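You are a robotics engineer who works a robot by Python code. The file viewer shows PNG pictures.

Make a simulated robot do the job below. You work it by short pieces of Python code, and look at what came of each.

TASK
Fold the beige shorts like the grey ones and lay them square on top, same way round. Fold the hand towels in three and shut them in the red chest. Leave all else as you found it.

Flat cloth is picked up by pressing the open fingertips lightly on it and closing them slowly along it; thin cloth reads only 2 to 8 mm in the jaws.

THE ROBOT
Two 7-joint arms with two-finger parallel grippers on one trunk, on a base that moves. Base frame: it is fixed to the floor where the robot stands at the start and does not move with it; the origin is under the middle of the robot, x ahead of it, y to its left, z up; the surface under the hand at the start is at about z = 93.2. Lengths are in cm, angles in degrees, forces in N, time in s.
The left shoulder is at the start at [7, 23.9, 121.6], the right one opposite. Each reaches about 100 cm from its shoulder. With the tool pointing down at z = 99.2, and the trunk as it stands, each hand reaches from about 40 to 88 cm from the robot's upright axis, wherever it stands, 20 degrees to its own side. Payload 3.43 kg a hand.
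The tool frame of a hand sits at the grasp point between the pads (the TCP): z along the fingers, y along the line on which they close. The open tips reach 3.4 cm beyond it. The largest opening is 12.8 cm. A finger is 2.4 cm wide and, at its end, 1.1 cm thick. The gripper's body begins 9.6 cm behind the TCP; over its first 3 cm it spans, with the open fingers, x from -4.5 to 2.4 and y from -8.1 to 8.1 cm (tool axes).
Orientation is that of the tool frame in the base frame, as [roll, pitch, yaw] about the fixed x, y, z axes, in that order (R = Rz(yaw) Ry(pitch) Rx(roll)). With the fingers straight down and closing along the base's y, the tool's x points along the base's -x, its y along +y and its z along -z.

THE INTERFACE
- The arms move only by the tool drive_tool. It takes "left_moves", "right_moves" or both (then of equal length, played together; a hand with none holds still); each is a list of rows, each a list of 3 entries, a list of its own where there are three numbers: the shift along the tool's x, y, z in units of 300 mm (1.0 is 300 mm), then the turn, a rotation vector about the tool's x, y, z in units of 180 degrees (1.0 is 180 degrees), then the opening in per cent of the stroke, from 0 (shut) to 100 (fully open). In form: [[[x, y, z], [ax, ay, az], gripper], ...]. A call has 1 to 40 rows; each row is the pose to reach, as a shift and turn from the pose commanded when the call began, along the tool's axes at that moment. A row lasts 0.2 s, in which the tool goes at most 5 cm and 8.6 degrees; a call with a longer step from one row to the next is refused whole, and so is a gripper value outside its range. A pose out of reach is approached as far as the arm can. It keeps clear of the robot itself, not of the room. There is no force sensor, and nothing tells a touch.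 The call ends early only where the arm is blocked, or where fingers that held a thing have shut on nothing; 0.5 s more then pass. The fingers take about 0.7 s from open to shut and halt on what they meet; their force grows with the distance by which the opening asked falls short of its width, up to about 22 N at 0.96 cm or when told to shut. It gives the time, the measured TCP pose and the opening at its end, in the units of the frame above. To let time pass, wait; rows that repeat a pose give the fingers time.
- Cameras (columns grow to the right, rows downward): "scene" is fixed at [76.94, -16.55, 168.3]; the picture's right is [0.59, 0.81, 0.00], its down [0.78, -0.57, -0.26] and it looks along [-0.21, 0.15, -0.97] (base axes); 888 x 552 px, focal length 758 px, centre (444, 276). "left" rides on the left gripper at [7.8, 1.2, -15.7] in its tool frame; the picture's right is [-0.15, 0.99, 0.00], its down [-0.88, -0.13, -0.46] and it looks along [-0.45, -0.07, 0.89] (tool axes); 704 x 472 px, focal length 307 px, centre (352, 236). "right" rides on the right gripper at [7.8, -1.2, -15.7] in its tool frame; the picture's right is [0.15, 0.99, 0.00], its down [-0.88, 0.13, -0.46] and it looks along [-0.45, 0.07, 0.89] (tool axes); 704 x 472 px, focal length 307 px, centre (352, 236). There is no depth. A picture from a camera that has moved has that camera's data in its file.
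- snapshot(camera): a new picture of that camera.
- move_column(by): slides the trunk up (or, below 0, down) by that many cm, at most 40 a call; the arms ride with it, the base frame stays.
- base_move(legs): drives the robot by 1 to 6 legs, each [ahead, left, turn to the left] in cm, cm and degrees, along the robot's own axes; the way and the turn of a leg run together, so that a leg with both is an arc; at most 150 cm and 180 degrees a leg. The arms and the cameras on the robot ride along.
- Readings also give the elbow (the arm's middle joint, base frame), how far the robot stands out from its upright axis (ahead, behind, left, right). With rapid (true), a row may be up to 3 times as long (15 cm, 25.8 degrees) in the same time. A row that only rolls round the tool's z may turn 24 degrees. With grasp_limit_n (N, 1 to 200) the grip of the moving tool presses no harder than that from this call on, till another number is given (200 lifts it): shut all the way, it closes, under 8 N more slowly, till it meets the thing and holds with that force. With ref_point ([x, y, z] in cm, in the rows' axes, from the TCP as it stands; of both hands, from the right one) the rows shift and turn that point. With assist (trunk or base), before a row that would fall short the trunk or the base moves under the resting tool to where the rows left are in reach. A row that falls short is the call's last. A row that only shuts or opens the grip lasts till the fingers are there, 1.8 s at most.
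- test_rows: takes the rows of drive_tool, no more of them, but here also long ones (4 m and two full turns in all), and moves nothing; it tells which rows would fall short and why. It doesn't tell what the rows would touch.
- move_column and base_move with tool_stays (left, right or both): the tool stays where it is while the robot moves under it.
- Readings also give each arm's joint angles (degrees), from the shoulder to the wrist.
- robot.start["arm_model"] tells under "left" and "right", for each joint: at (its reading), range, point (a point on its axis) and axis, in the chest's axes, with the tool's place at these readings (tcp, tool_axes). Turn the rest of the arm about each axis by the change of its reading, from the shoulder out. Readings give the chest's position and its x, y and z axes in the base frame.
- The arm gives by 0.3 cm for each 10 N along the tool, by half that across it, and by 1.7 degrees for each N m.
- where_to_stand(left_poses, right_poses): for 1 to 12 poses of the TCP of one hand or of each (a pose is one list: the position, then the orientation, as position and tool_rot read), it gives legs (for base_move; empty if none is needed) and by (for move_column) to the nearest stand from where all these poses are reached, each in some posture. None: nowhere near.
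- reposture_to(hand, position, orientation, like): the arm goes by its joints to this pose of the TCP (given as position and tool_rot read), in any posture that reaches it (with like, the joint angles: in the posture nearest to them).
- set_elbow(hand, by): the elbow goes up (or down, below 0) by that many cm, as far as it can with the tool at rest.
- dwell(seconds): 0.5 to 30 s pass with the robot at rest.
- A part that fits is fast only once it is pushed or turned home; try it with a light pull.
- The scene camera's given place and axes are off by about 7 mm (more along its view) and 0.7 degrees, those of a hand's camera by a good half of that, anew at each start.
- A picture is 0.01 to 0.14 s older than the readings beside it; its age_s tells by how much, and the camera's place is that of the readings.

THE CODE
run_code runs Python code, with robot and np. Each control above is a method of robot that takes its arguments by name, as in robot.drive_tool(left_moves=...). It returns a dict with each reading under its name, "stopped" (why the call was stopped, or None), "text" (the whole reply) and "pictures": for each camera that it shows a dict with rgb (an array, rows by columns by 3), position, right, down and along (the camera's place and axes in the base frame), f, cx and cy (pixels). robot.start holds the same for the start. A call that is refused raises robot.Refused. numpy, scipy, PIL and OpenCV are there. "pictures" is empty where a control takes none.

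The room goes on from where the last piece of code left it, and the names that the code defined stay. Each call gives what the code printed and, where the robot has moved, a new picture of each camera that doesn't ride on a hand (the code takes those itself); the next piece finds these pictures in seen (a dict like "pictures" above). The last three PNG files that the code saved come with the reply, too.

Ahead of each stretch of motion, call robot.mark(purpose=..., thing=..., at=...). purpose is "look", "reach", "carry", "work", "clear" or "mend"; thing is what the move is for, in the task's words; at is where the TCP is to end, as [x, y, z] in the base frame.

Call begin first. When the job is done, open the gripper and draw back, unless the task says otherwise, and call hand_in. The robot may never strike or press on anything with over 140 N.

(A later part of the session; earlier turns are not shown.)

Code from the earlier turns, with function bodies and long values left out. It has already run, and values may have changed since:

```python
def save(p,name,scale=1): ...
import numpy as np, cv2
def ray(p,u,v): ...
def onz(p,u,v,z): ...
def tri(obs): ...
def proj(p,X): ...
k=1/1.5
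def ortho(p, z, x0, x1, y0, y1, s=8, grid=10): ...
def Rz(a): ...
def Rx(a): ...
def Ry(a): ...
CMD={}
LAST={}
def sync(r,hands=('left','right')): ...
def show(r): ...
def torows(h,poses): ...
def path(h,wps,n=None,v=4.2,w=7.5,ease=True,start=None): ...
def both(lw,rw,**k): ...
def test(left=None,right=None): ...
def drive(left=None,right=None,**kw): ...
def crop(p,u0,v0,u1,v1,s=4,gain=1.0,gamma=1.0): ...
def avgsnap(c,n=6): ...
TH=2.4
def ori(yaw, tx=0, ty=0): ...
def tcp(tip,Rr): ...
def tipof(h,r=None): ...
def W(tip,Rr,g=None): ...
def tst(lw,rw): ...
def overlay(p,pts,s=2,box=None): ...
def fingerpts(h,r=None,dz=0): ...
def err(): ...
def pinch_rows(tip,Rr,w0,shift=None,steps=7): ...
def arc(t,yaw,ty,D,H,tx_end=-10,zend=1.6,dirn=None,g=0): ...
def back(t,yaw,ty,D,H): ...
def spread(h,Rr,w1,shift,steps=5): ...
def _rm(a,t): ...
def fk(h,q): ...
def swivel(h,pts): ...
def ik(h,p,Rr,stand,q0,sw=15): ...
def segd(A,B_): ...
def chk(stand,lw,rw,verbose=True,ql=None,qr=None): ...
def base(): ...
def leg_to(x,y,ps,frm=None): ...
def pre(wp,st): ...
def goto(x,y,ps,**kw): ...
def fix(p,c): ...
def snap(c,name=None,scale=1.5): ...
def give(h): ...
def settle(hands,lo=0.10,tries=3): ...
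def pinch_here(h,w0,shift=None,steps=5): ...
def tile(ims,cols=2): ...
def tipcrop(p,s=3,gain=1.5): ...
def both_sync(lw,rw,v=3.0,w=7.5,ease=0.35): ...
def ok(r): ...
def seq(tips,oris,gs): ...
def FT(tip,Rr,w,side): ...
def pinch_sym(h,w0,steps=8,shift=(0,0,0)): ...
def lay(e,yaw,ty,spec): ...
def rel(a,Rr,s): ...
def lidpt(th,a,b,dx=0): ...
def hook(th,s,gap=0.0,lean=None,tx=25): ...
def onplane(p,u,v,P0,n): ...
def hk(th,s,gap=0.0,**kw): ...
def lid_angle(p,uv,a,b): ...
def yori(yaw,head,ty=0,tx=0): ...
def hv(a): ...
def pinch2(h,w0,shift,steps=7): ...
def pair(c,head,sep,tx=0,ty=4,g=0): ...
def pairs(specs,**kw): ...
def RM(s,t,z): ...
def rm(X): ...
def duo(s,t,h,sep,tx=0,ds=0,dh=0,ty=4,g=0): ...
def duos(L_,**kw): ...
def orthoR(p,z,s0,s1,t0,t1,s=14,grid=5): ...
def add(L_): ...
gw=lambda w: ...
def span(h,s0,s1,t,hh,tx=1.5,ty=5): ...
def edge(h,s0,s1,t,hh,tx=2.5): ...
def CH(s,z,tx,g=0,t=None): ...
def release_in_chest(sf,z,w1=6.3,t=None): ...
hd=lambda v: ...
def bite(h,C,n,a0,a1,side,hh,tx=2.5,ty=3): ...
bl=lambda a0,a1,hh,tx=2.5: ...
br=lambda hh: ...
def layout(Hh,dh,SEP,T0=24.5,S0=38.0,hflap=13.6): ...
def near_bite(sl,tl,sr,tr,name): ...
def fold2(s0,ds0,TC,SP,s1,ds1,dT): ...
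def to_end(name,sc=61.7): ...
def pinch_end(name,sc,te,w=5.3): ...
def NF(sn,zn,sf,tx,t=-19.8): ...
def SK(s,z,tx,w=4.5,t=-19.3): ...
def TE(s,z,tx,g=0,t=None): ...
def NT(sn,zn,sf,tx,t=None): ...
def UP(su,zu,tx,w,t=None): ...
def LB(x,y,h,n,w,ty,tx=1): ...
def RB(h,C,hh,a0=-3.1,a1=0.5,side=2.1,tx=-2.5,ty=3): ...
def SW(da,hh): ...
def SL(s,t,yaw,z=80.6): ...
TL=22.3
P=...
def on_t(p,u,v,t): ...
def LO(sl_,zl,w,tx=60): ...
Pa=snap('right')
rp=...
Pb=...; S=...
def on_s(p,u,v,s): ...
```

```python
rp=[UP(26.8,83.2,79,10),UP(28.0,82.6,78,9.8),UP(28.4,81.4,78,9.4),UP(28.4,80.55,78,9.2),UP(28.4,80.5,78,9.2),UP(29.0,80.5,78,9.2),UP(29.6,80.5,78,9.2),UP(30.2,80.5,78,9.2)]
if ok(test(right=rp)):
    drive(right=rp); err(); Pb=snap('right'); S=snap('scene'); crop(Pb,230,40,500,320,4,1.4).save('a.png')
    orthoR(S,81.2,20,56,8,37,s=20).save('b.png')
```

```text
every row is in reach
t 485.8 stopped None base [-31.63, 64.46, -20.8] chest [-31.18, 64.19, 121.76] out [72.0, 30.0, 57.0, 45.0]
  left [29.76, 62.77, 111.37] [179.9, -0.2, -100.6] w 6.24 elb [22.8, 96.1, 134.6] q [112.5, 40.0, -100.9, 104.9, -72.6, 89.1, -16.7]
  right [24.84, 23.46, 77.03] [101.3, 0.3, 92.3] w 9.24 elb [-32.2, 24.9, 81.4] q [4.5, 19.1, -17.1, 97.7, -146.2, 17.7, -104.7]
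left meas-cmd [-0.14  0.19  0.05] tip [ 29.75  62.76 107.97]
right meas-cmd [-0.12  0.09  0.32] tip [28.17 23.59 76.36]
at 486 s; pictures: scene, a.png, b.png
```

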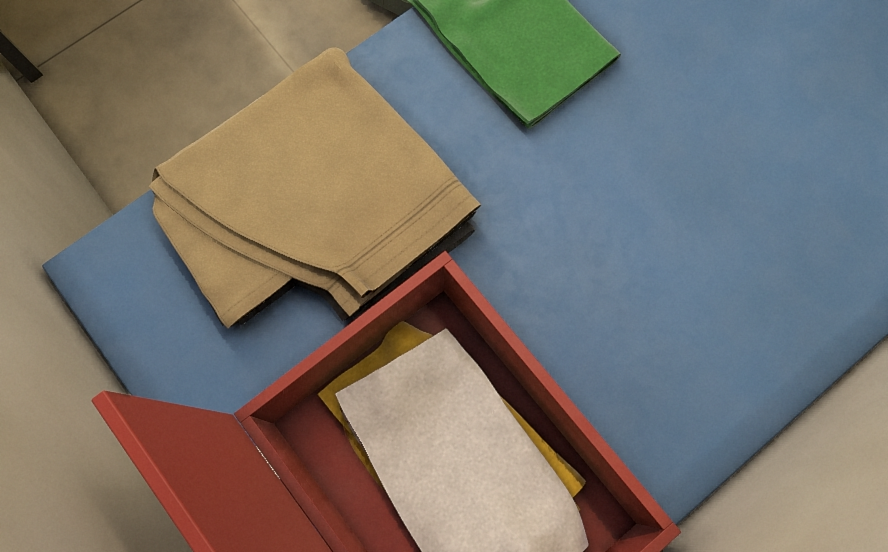

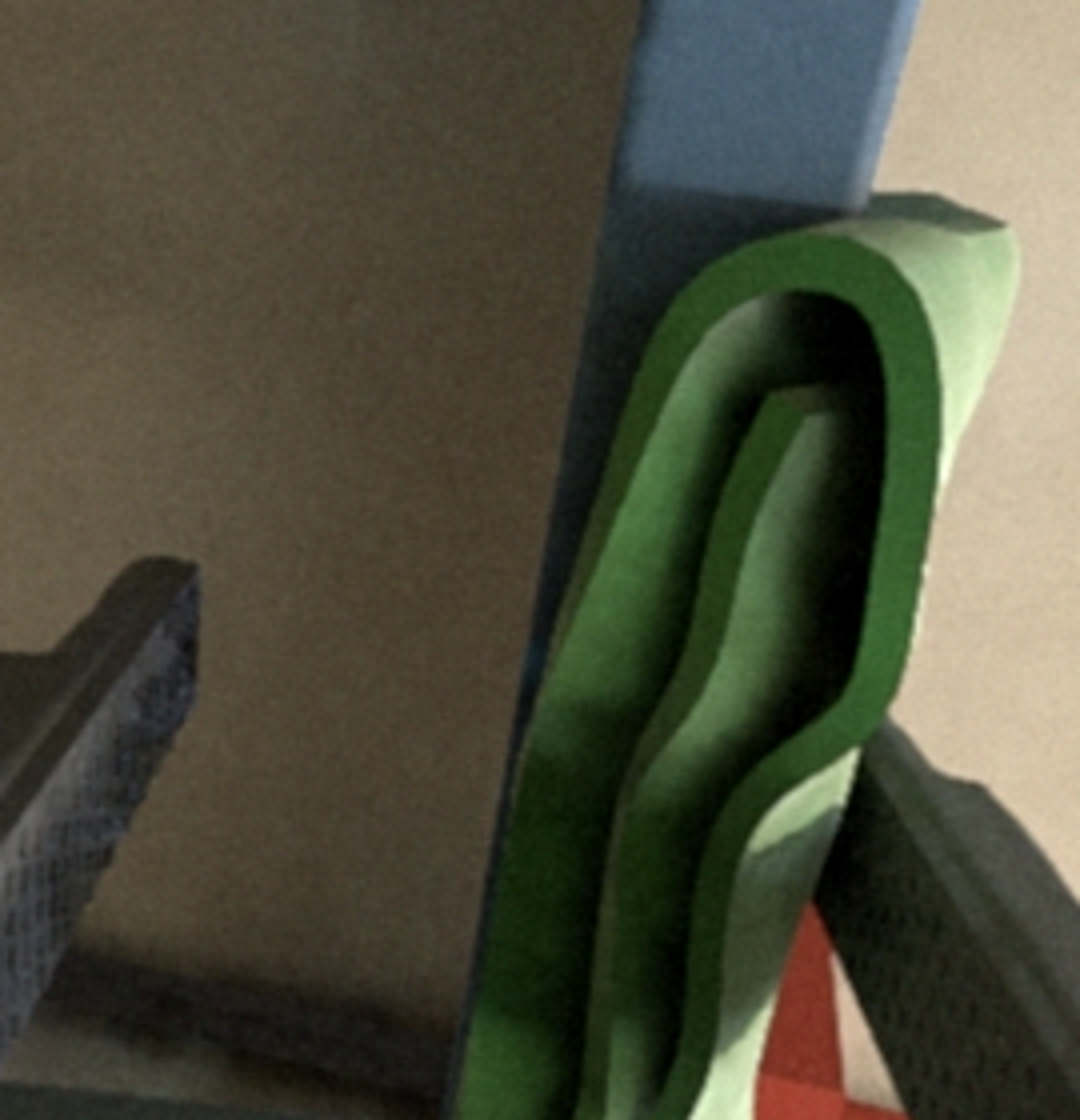

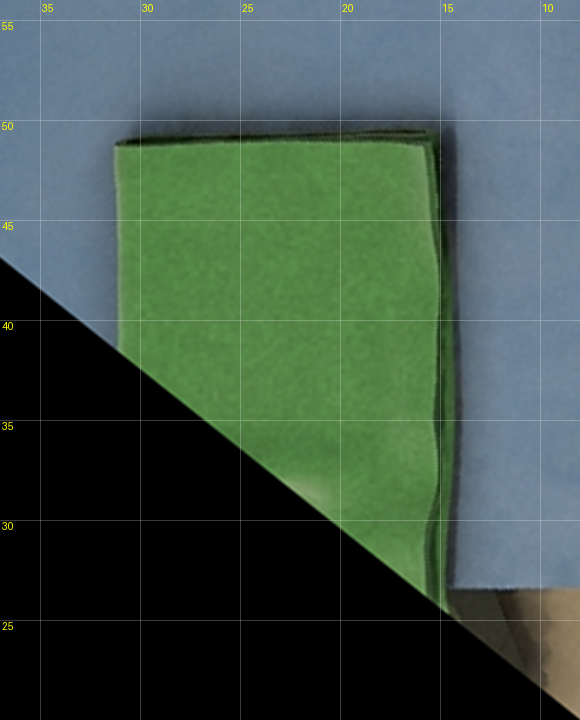

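```python
rp=[UP(29.6,80.55,78,9.2),UP(29.0,80.55,78,9.2),UP(28.5,80.55,78,9.2),UP(28.5,81.4,78,9.2),UP(28.7,82.8,79,9.0),LO(27.3,74.9,8.4,80)]
drive(right=rp); err(); Pb=snap('right'); S=snap('scene'); crop(Pb,230,40,500,320,4,1.4).save('a.png')
orthoR(S,81.2,20,56,8,37,s=20).save('b.png')
```

```text
t 488.6 stopped None base [-31.63, 64.46, -20.8] chest [-31.13, 64.16, 121.76] out [70.0, 30.0, 57.0, 45.0]
  left [29.79, 62.76, 111.38] [179.9, -0.2, -100.6] w 6.24 elb [22.8, 96.1, 134.6] q [112.5, 40.0, -100.9, 104.9, -72.5, 89.1, -16.6]
  right [23.74, 23.42, 79.78] [100.0, 0.3, 92.4] w 8.42 elb [-33.4, 25.1, 81.3] q [2.9, 19.3, -15.0, 102.7, -146.9, 20.2, -103.8]
left meas-cmd [-0.11  0.18  0.06] tip [ 29.78  62.75 107.98]
right meas-cmd [0.01 0.11 0.15] tip [27.09 23.56 79.19]
at 489 s; pictures: scene, a.png, b.png
```

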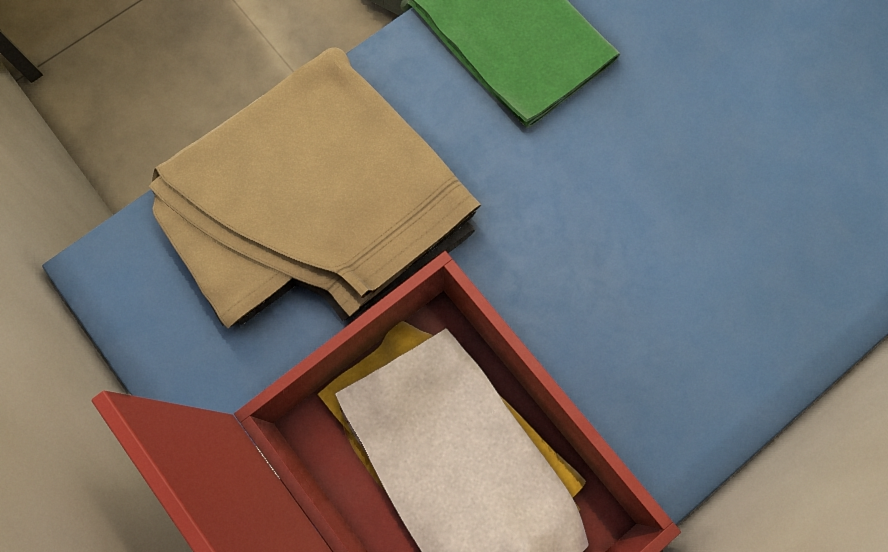

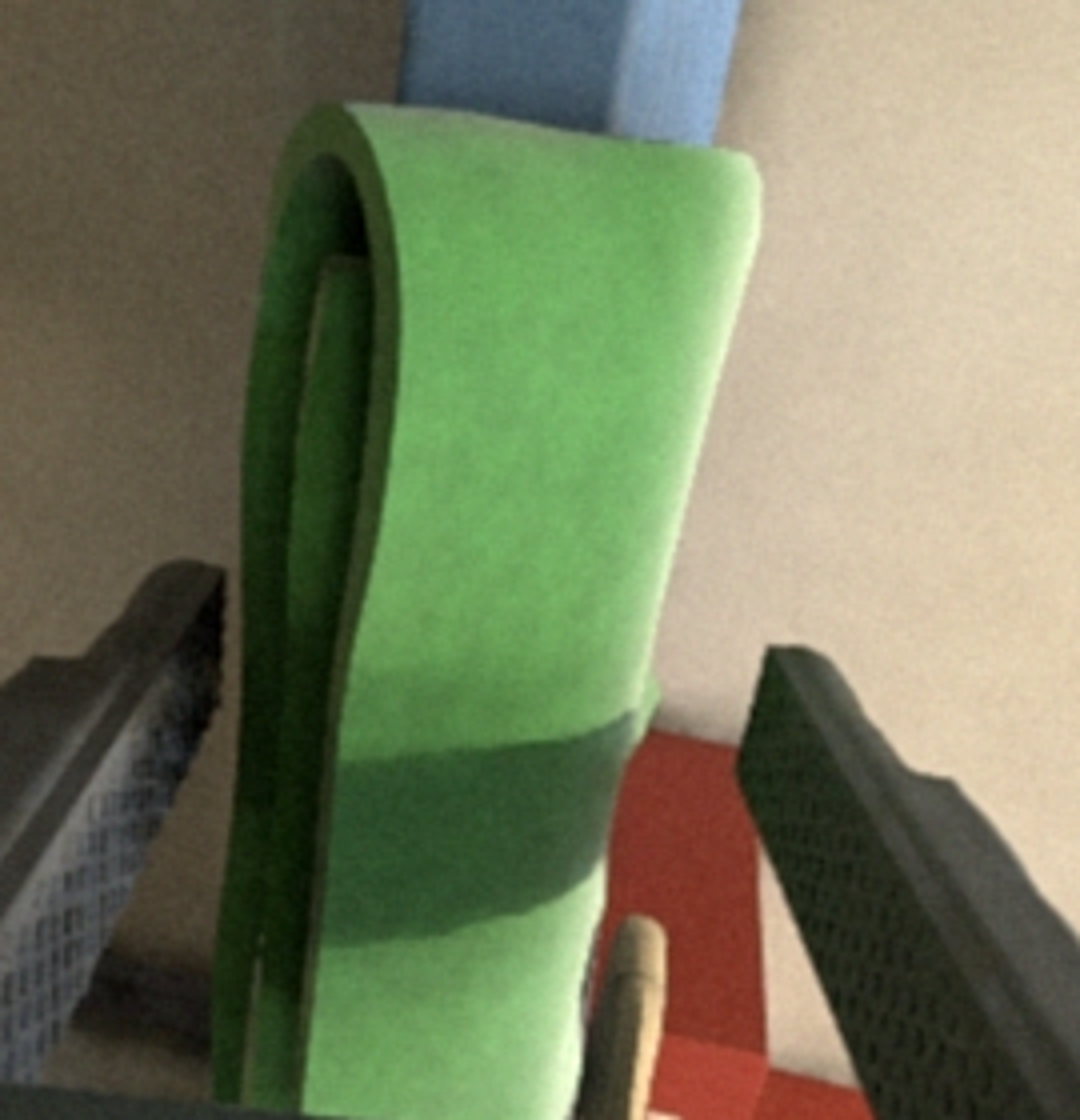

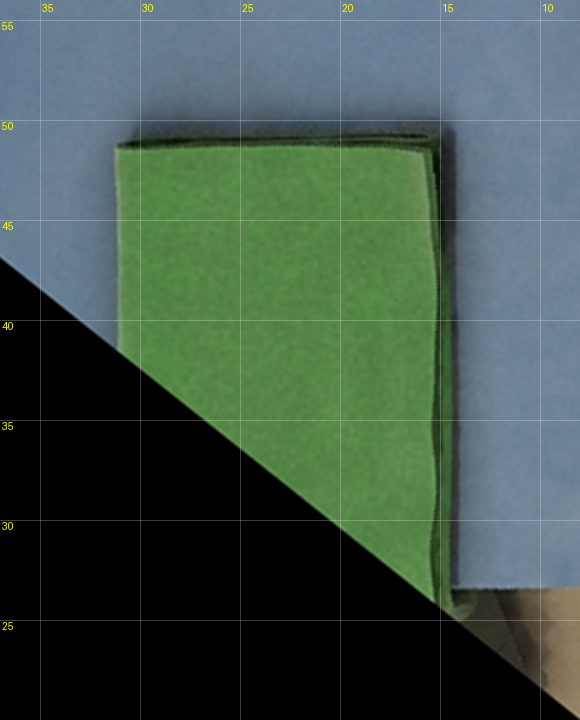

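```python
import inspect
print(CMD)
show(LAST) if 'LAST' in globals() else None
```

```text
{'left': [array([ 29.9 ,  62.58, 111.32]), Rotation.from_matrix(array([[-0.18, -0.98, -0.  ],
                            [-0.98,  0.18, -0.  ],
                            [ 0.  ,  0.  , -1.  ]])), 50.0], 'right': [array([23.73, 23.31, 79.63]), Rotation.from_matrix(array([[-0.04,  0.17,  0.98],
                            [ 1.  ,  0.01,  0.04],
                            [ 0.  ,  0.98, -0.17]])), 65.625]}
t 488.6 stopped None base [-31.63, 64.46, -20.8] chest [-31.13, 64.16, 121.76] out [70.0, 30.0, 57.0, 45.0]
  left [29.79, 62.76, 111.38] [179.9, -0.2, -100.6] w 6.24 elb [22.8, 96.1, 134.6] q [112.5, 40.0, -100.9, 104.9, -72.5, 89.1, -16.6]
  right [23.74, 23.42, 79.78] [100.0, 0.3, 92.4] w 8.42 elb [-33.4, 25.1, 81.3] q [2.9, 19.3, -15.0, 102.7, -146.9, 20.2, -103.8]
at 489 s; pictures: none, as the robot has not moved
```

```python
pr=snap('right','r.png',1.5)
ps=snap('scene','s.png',1.5)
pl=snap('left','l.png',1.5)
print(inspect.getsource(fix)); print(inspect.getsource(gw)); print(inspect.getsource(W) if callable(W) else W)
```

```text
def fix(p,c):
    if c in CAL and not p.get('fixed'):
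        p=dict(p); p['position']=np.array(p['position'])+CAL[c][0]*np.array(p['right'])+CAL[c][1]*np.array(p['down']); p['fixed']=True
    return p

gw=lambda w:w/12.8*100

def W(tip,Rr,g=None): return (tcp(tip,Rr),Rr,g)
at 489 s; pictures: r.png, s.png, l.png
```

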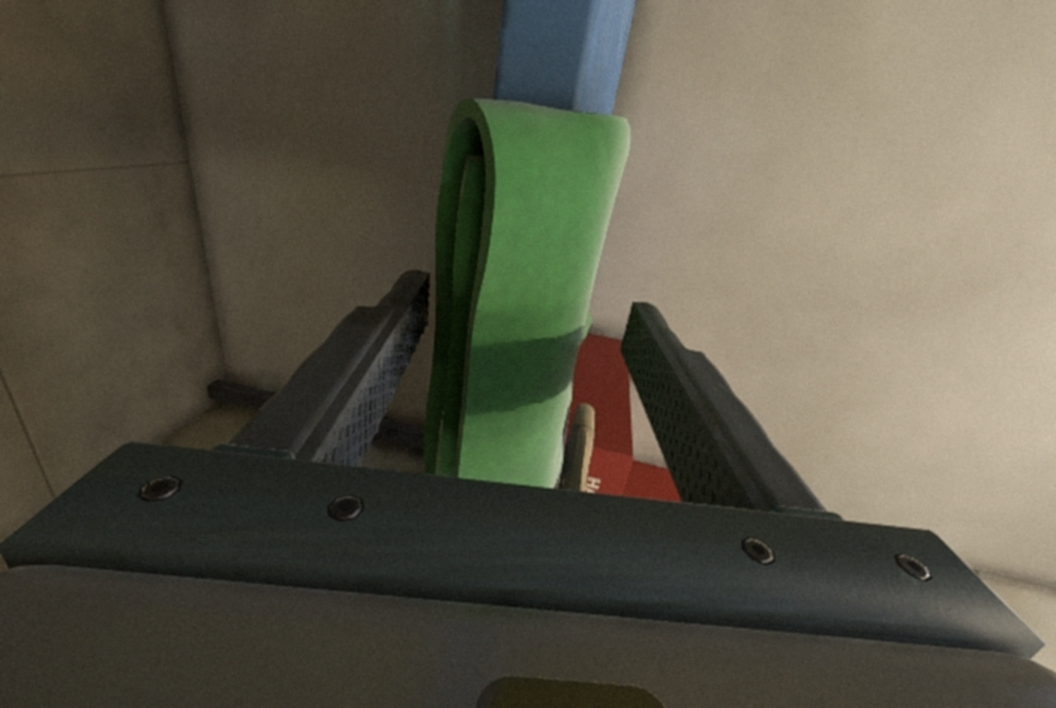

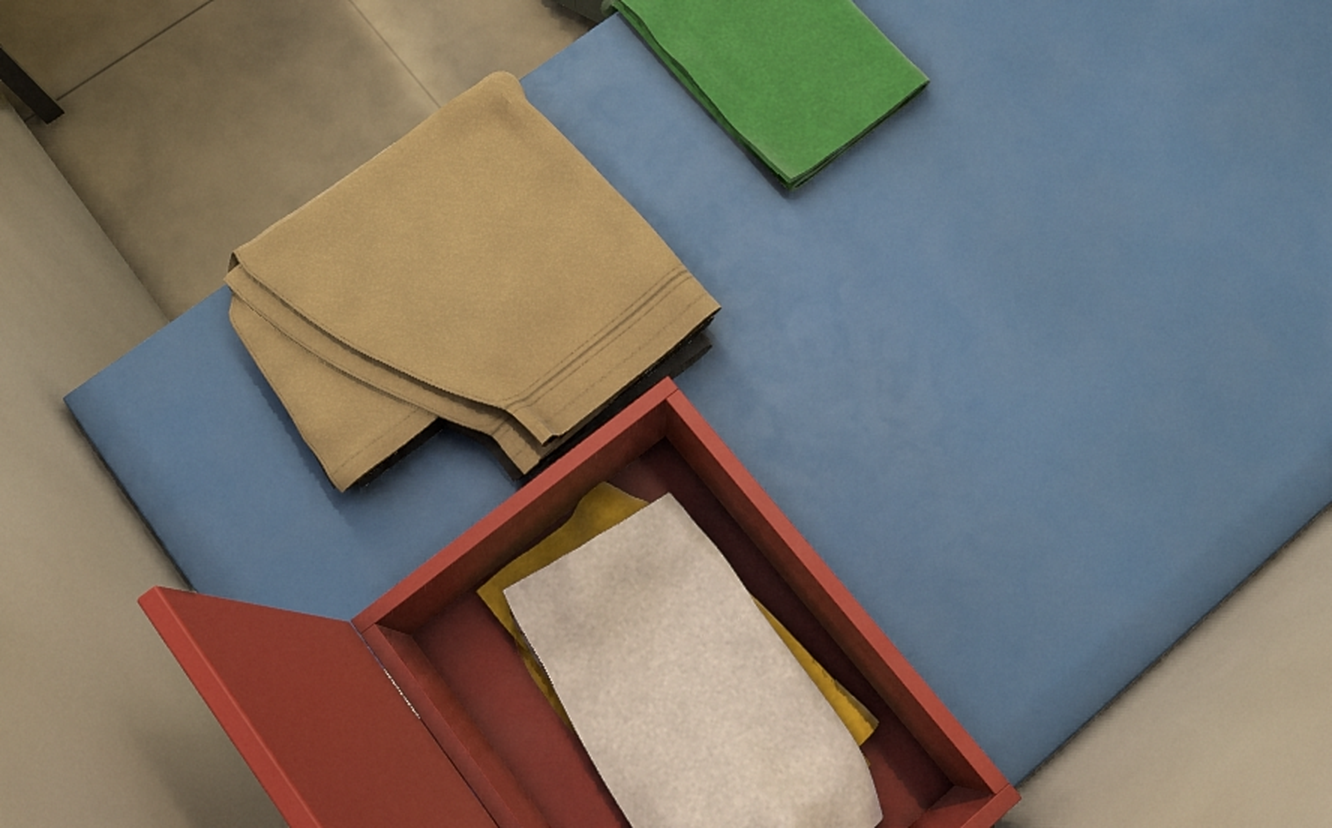

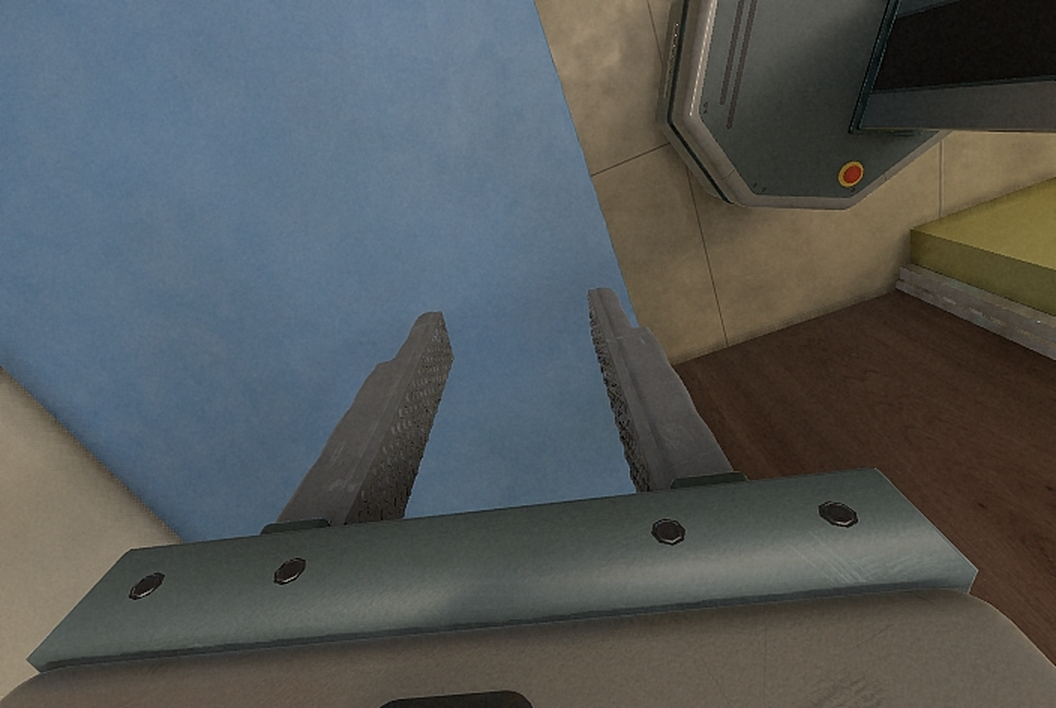

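```python
robot.mark(purpose='mend',thing='green hand towel',at=[round(float(v),1) for v in LO(24.4,79.4,4.2,80)[0]])
P=path('right',[LO(27.1,75.8,8.0,80),LO(26.0,76.55,7.4,80),LO(24.85,77.05,6.8,80),LO(24.5,78.3,5.4,80),LO(24.4,79.4,4.2,80)],v=0.8)
print(len(P)); r=test(right=P)
if ok(r):
    drive(right=P)
    pr=snap('right','r.png',1.5)
```

```text
7
every row is in reach
t 490.4 stopped None base [-31.63, 64.46, -20.8] chest [-31.14, 64.16, 121.76] out [67.0, 30.0, 57.0, 46.0]
  left [29.79, 62.75, 111.37] [179.9, -0.2, -100.6] w 6.24 elb [22.8, 96.1, 134.6] q [112.5, 40.0, -100.9, 104.9, -72.5, 89.1, -16.7]
  right [20.45, 23.26, 82.17] [100.0, -0.1, 92.3] w 4.17 elb [-36.4, 25.1, 81.4] q [-1.2, 20.6, -11.8, 110.3, -147.4, 24.1, -102.0]
at 490 s; pictures: scene, r.png
```

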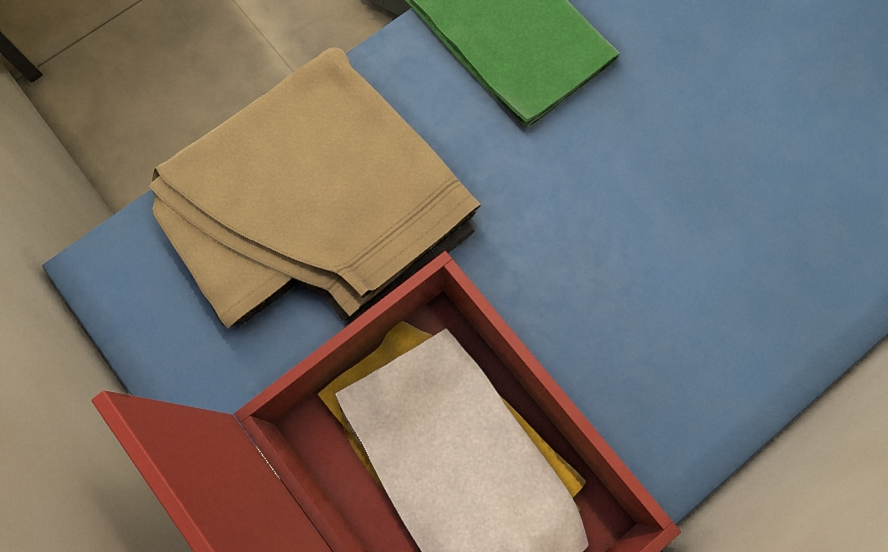

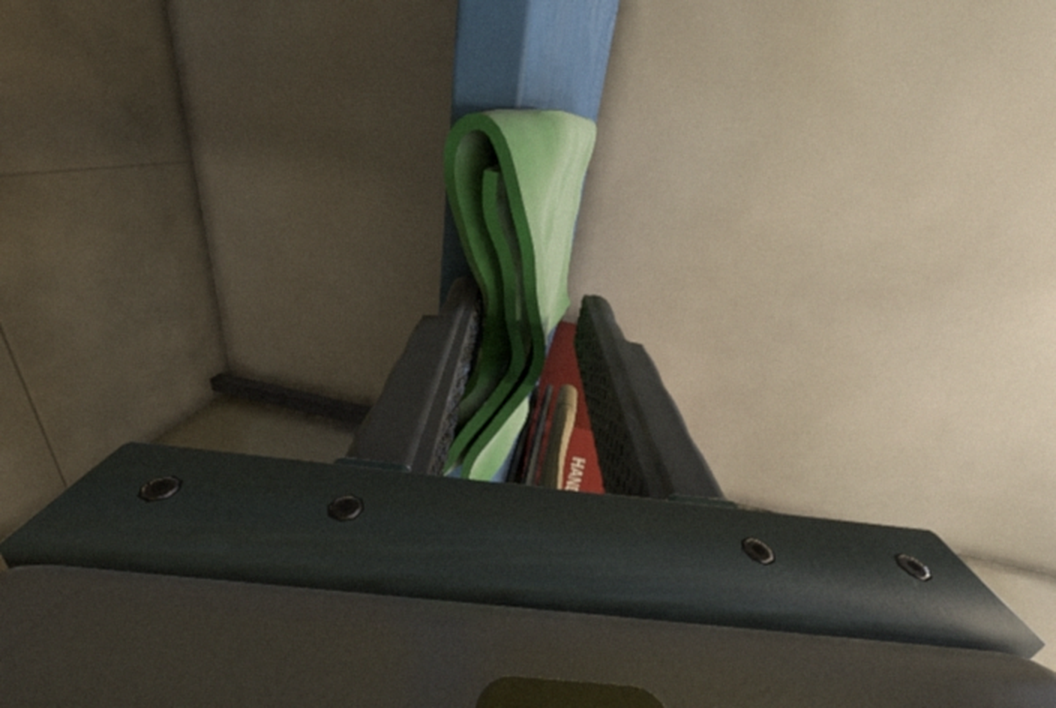

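```python
from PIL import Image
im=Image.fromarray(pr['rgb'][150:335,270:420]).resize((150*6,185*6),Image.BICUBIC)
a=np.asarray(im).astype(float); a=255*(a/255)**0.6
Image.fromarray(a.astype('uint8')).save('z.png')
```

```text
at 490 s; pictures: z.png
```

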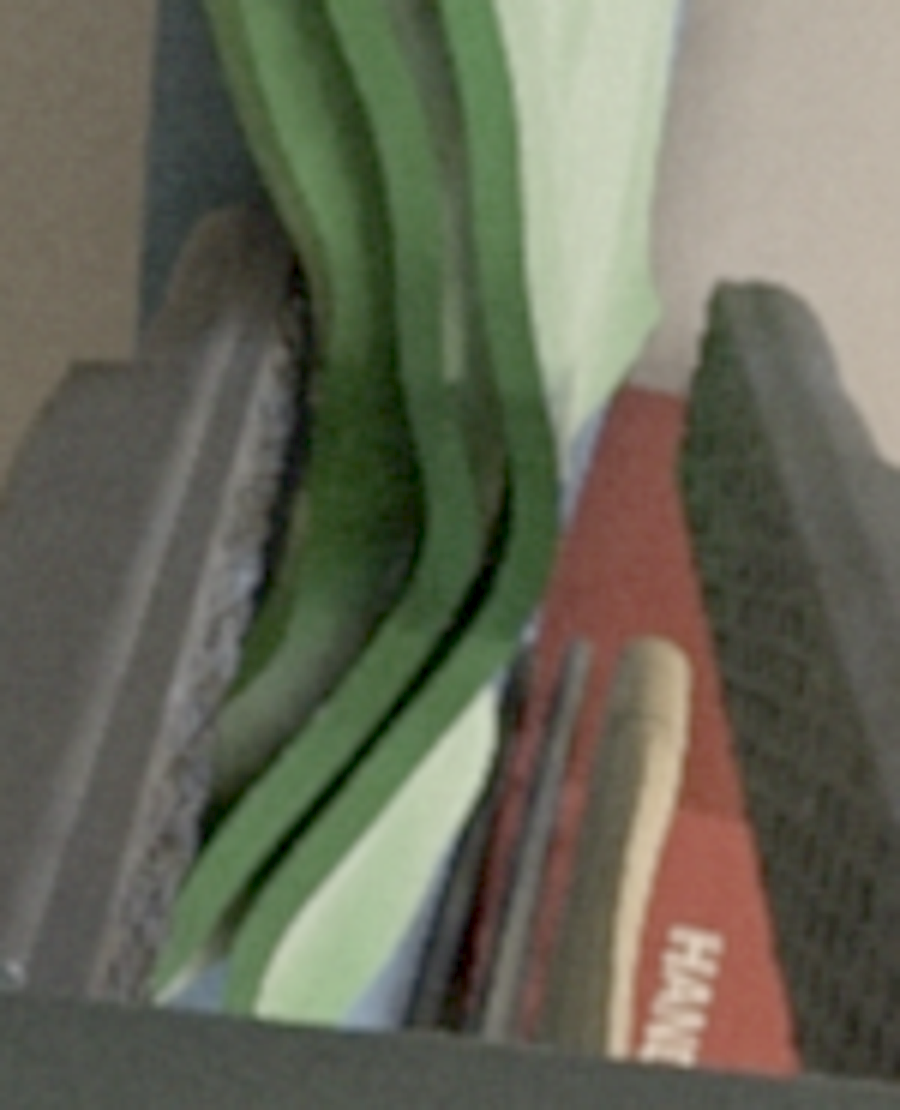

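```python
def zz(u,v): return (270+u/6,150+v/6)
for nm,pts in dict(bottom=[(290,260),(320,330),(310,450),(290,550),(250,660)],mid=[(420,300),(440,420),(455,520),(420,610)],top=[(490,200),(510,350),(535,500),(510,620)]).items():
    for t in (TL+1.2,TL,TL-1.2):
        print(nm,t,[np.round(on_t(pr,*zz(*q),t),1).tolist() for q in pts])
# draw pad outlines
def proj(p,X):
    d=np.array(X)-p['position']; return (p['cx']+p['f']*d@p['right']/(d@p['along']),p['cy']+p['f']*d@p['down']/(d@p['along']))
from PIL import ImageDraw
I=Image.open('z.png').convert('RGB'); D=ImageDraw.Draw(I)
for s in (24.4,23.4,22.4,21.4,20.4,19.4):
    z=79.4+(24.4-s)*0.176
    q=[proj(pr,RM(s,TL+dt,z)) for dt in (-1.2,1.2)]
    D.line([((u-270)*6,(v-150)*6) for u,v in q],fill=(255,255,0),width=2); D.text(((q[1][0]-270)*6-40,(q[1][1]-150)*6),str(s),fill=(255,255,0))
I.save('z2.png')
```

```text
bottom 23.5 [[23.2, 23.5, 79.6], [21.6, 23.5, 80.3], [19.0, 23.5, 80.9], [17.3, 23.5, 81.2], [15.8, 23.5, 81.4]]
bottom 22.3 [[26.5, 22.3, 78.8], [24.5, 22.3, 79.7], [21.4, 22.3, 80.4], [19.4, 22.3, 80.8], [17.6, 22.3, 80.9]]
bottom 21.1 [[29.7, 21.1, 78.0], [27.4, 21.1, 79.1], [23.9, 21.1, 79.9], [21.6, 21.1, 80.3], [19.4, 21.1, 80.5]]
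mid 23.5 [[22.9, 23.5, 81.0], [20.1, 23.5, 81.8], [18.3, 23.5, 82.3], [16.9, 23.5, 82.3]]
mid 22.3 [[26.0, 22.3, 80.5], [22.8, 22.3, 81.4], [20.6, 22.3, 82.0], [18.9, 22.3, 82.0]]
mid 21.1 [[29.2, 21.1, 80.0], [25.4, 21.1, 81.0], [23.0, 21.1, 81.7], [21.0, 21.1, 81.7]]
top 23.5 [[26.6, 23.5, 81.1], [22.0, 23.5, 82.1], [19.0, 23.5, 82.8], [17.0, 23.5, 82.9]]
top 22.3 [[30.4, 22.3, 80.6], [25.0, 22.3, 81.8], [21.4, 22.3, 82.6], [19.1, 22.3, 82.8]]
top 21.1 [[34.2, 21.1, 80.1], [28.0, 21.1, 81.5], [23.8, 21.1, 82.4], [21.1, 21.1, 82.6]]
at 490 s; pictures: z2.png
```

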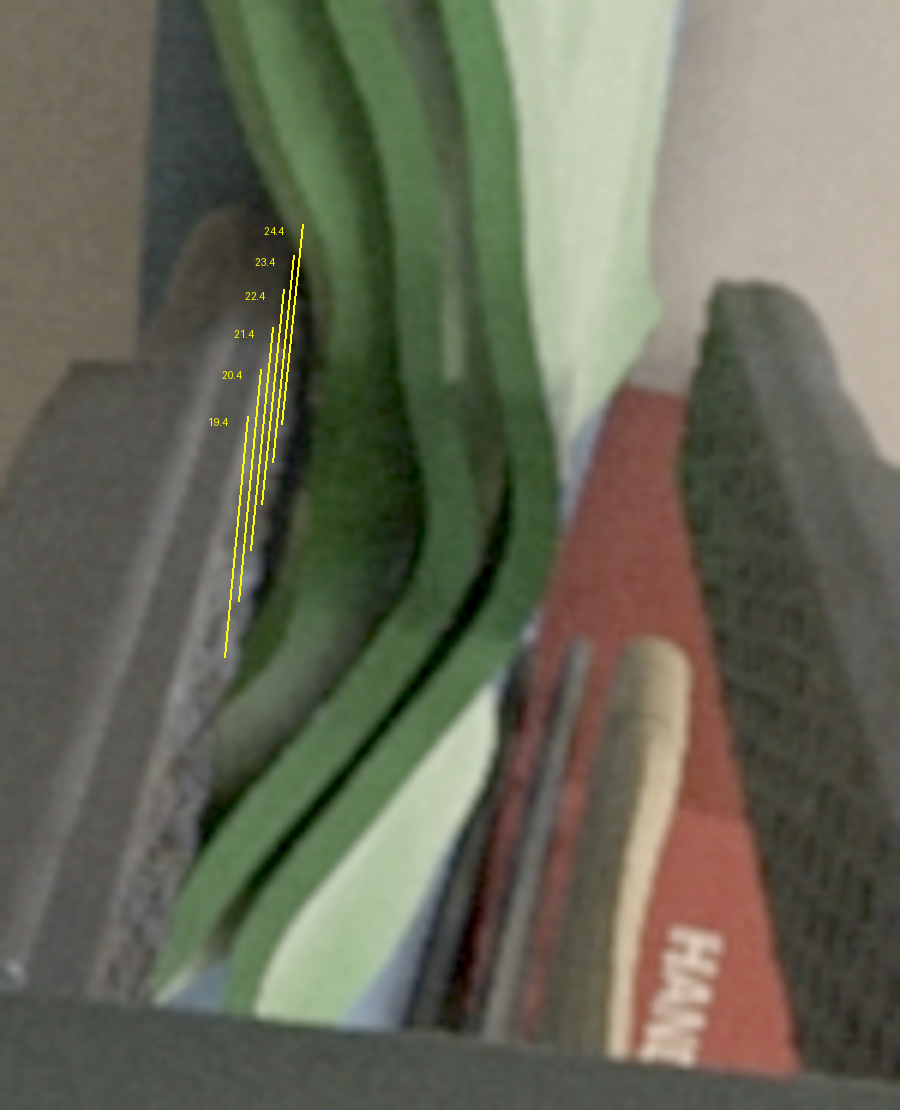

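```python
P=path('right',[LO(23.9,79.65,3.6,80),LO(23.45,79.9,3.0,80)],v=0.4)
print(len(P))
drive(right=P)
pr=snap('right','r.png',1.5)
def zoom(pr,name='z.png'):
    im=Image.fromarray(pr['rgb'][150:335,270:420]).resize((150*6,185*6),Image.BICUBIC)
    a=np.asarray(im).astype(float); a=255*(a/255)**0.6
    Image.fromarray(a.astype('uint8')).save(name)
zoom(pr)
```

```text
3
t 491.3 stopped None base [-31.63, 64.46, -20.8] chest [-31.15, 64.16, 121.76] out [66.0, 30.0, 57.0, 46.0]
  left [29.78, 62.75, 111.38] [179.9, -0.2, -100.6] w 6.24 elb [22.8, 96.1, 134.6] q [112.5, 40.0, -100.9, 104.9, -72.5, 89.1, -16.7]
  right [19.36, 23.23, 82.1] [100.1, -0.1, 92.3] w 3.0 elb [-37.5, 25.0, 81.5] q [-2.6, 21.1, -11.4, 111.5, -147.2, 23.9, -101.9]
at 491 s; pictures: scene, r.png, z.png
```

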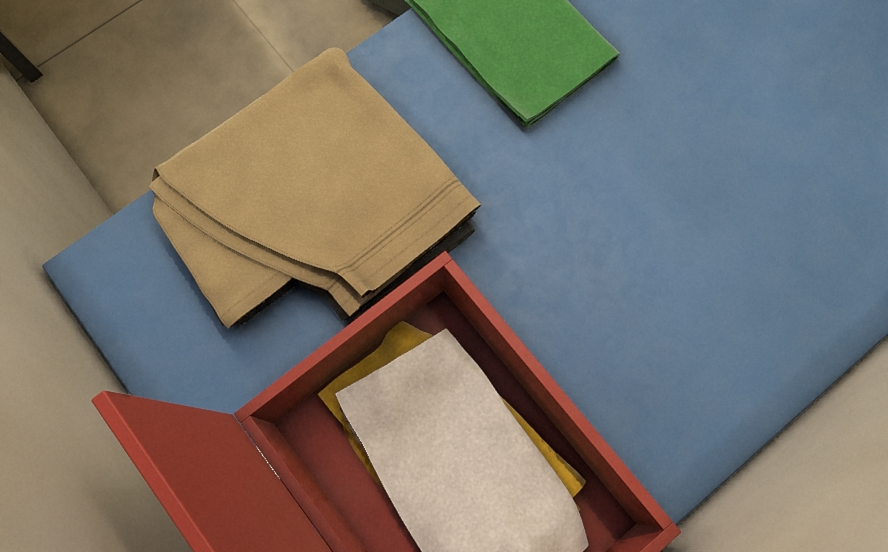

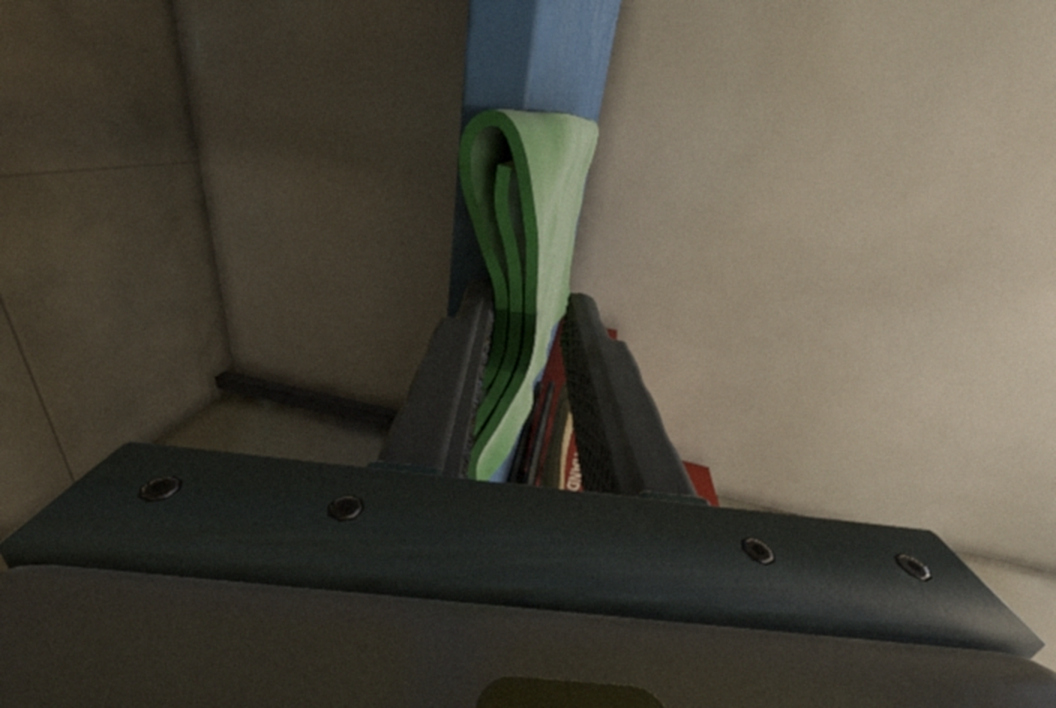

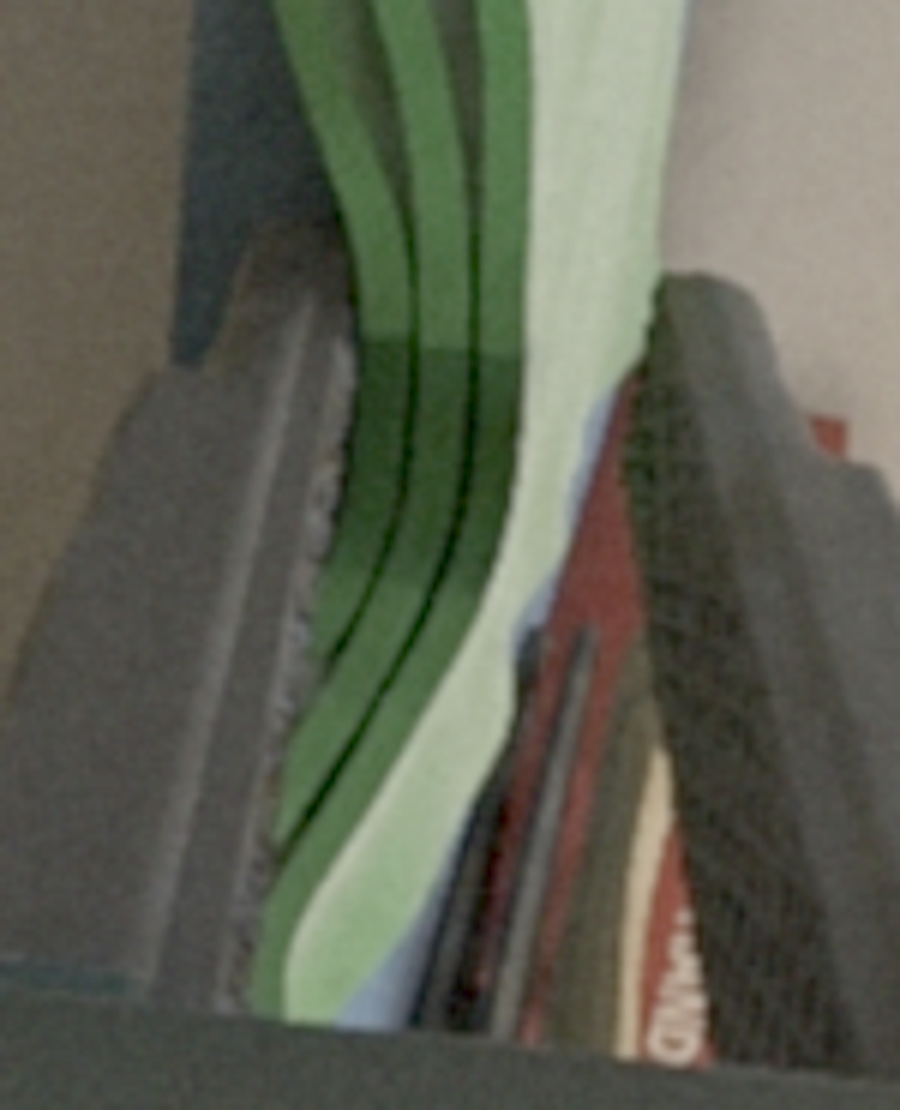

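```python
robot.mark(purpose='reach',thing='green hand towel',at=[round(float(v),1) for v in TE(23.5,80.45,80,0)[0]])
P=[LO(23.45,79.95,2.3,80),LO(23.45,80.0,1.6,80),TE(23.53,80.5,80,gw(0.9)),TE(23.53,80.5,80,0),TE(23.53,80.5,80,0)]
drive(right=P)
pr=snap('right','r.png',1.5); zoom(pr)
```

```text
t 493.0 stopped None base [-31.63, 64.46, -20.8] chest [-31.15, 64.16, 121.76] out [66.0, 30.0, 57.0, 46.0]
  left [29.78, 62.75, 111.38] [179.9, -0.2, -100.6] w 6.24 elb [22.8, 96.1, 134.6] q [112.5, 40.0, -100.9, 104.9, -72.5, 89.1, -16.7]
  right [19.18, 23.27, 81.25] [100.0, -0.1, 92.3] w 0.82 elb [-37.8, 25.0, 81.6] q [-3.0, 21.4, -11.9, 110.5, -146.8, 22.3, -102.3]
at 493 s; pictures: scene, r.png, z.png
```

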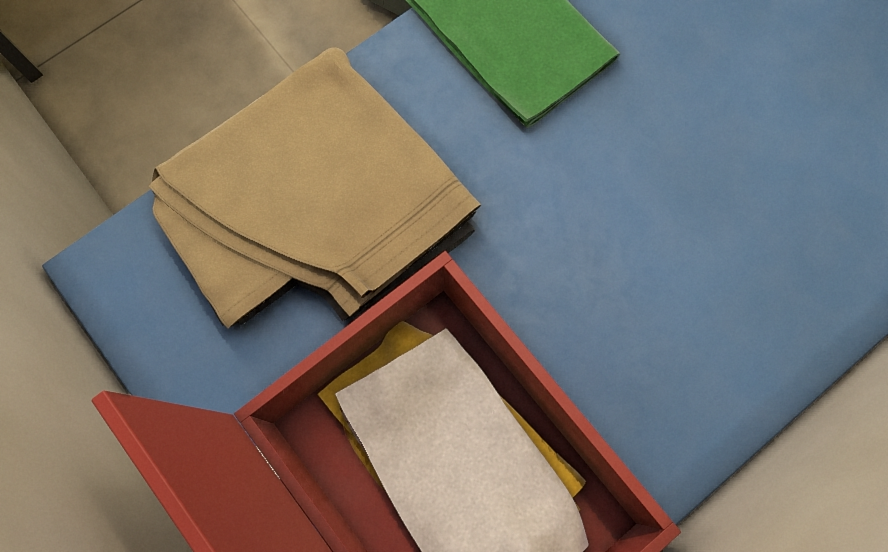

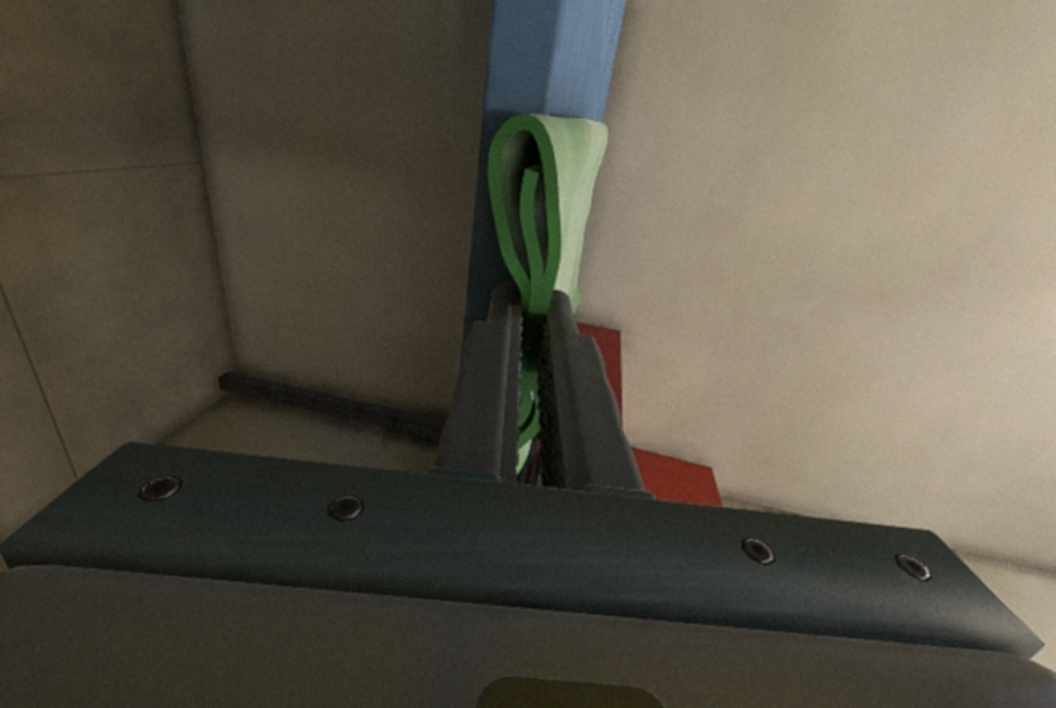

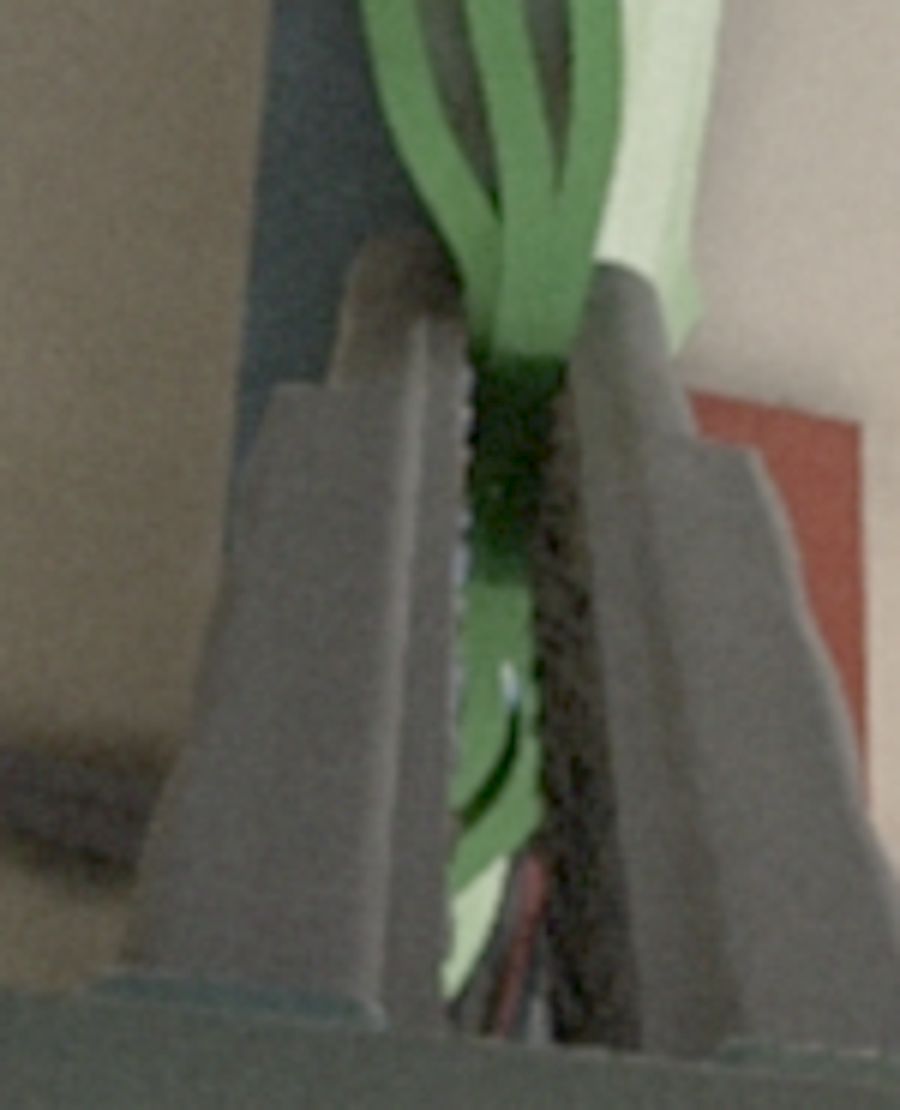

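```python
P=path('right',[TE(24.2,83.3,73),TE(26.2,87.5,60),TE(33,97.5,44),TE(38.5,108.5,30),TE(36,120.5,22,t=22)],v=3.0,w=6)
print(len(P)); r=test(right=P)
if ok(r):
    robot.mark(purpose='carry',thing='green hand towel',at=[round(float(v),1) for v in CH(66.5,87.6,14)[0]])
    drive(right=P)
    pr=snap('right','r.png',1.2); pl=snap('left','l.png',1.2)
```

```text
18
every row is in reach
t 497.2 stopped None base [-31.63, 64.46, -20.8] chest [-30.97, 64.11, 121.73] out [79.0, 30.0, 57.0, 48.0]
  left [29.8, 62.77, 111.35] [179.9, -0.2, -100.6] w 6.24 elb [22.7, 96.2, 134.6] q [112.6, 40.1, -100.9, 105.2, -72.5, 89.2, -16.5]
  right [33.74, 23.59, 123.81] [157.9, -0.1, 92.3] w 0.82 elb [-1.9, 11.0, 128.4] q [97.3, 24.7, -62.0, 75.9, -101.9, 101.8, -64.6]
at 498 s; pictures: scene, r.png, l.png
```

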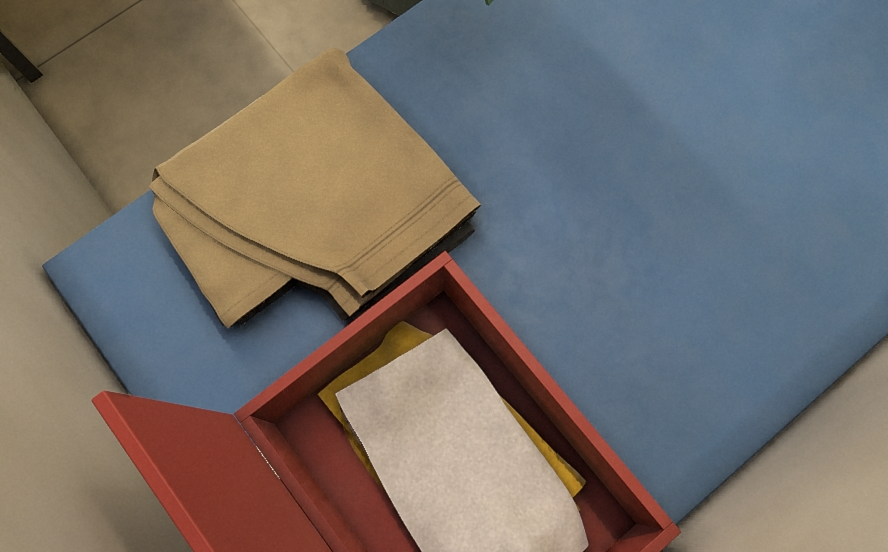

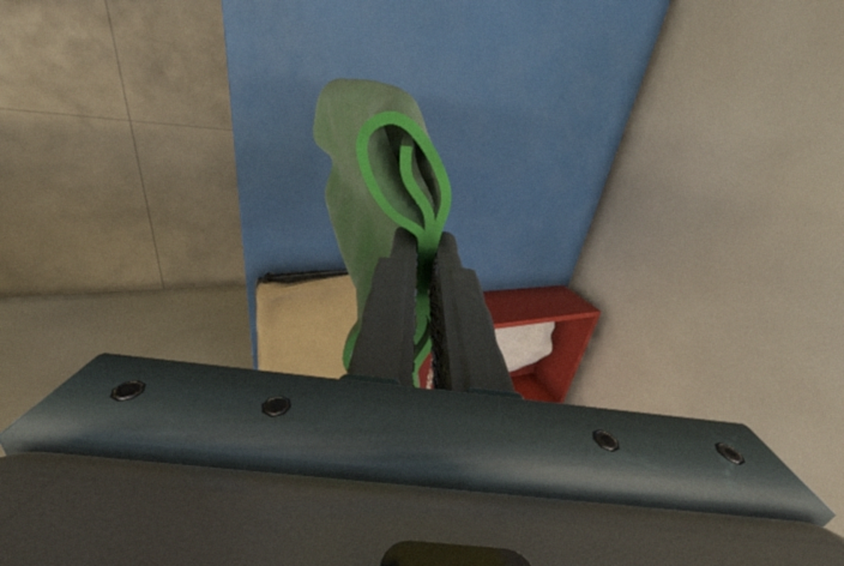

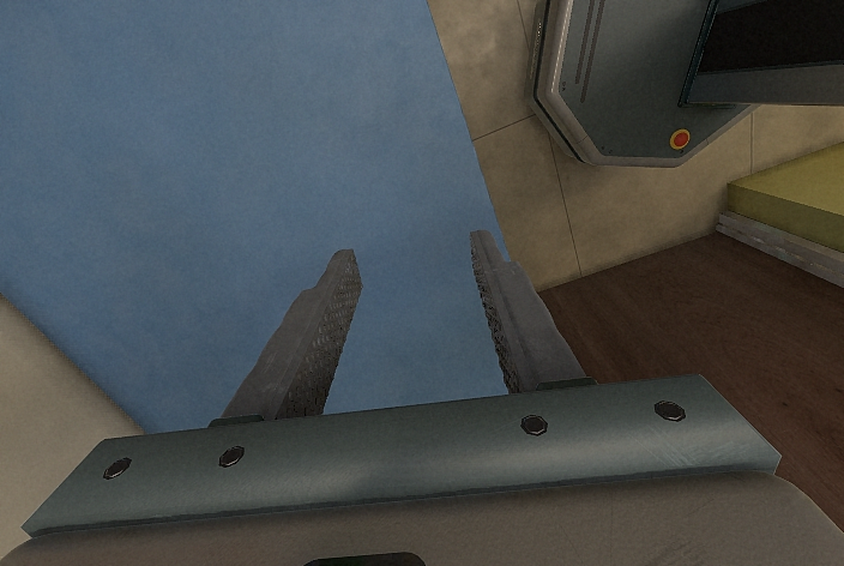

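```python
goto(-1.5,29,-9)
print(CMD['right'][2])
pr=snap('right','r.png',1.2)
```

```text
t 503.1 stopped None base [-1.87, 28.24, -9.5] chest [-1.11, 28.11, 121.73] out [79.0, 30.0, 57.0, 48.0]
  left [58.76, 38.64, 111.32] [179.9, -0.2, -89.3] w 6.24 elb [45.2, 70.1, 134.6] q [112.7, 40.1, -100.9, 105.2, -72.5, 89.2, -16.5]
  right [70.3, 1.05, 123.75] [158.3, 0.1, 103.8] w 0.82 elb [37.8, -18.0, 128.5] q [97.5, 24.5, -62.2, 75.5, -101.9, 102.0, -65.0]
0.0
at 503 s; pictures: scene, r.png
```

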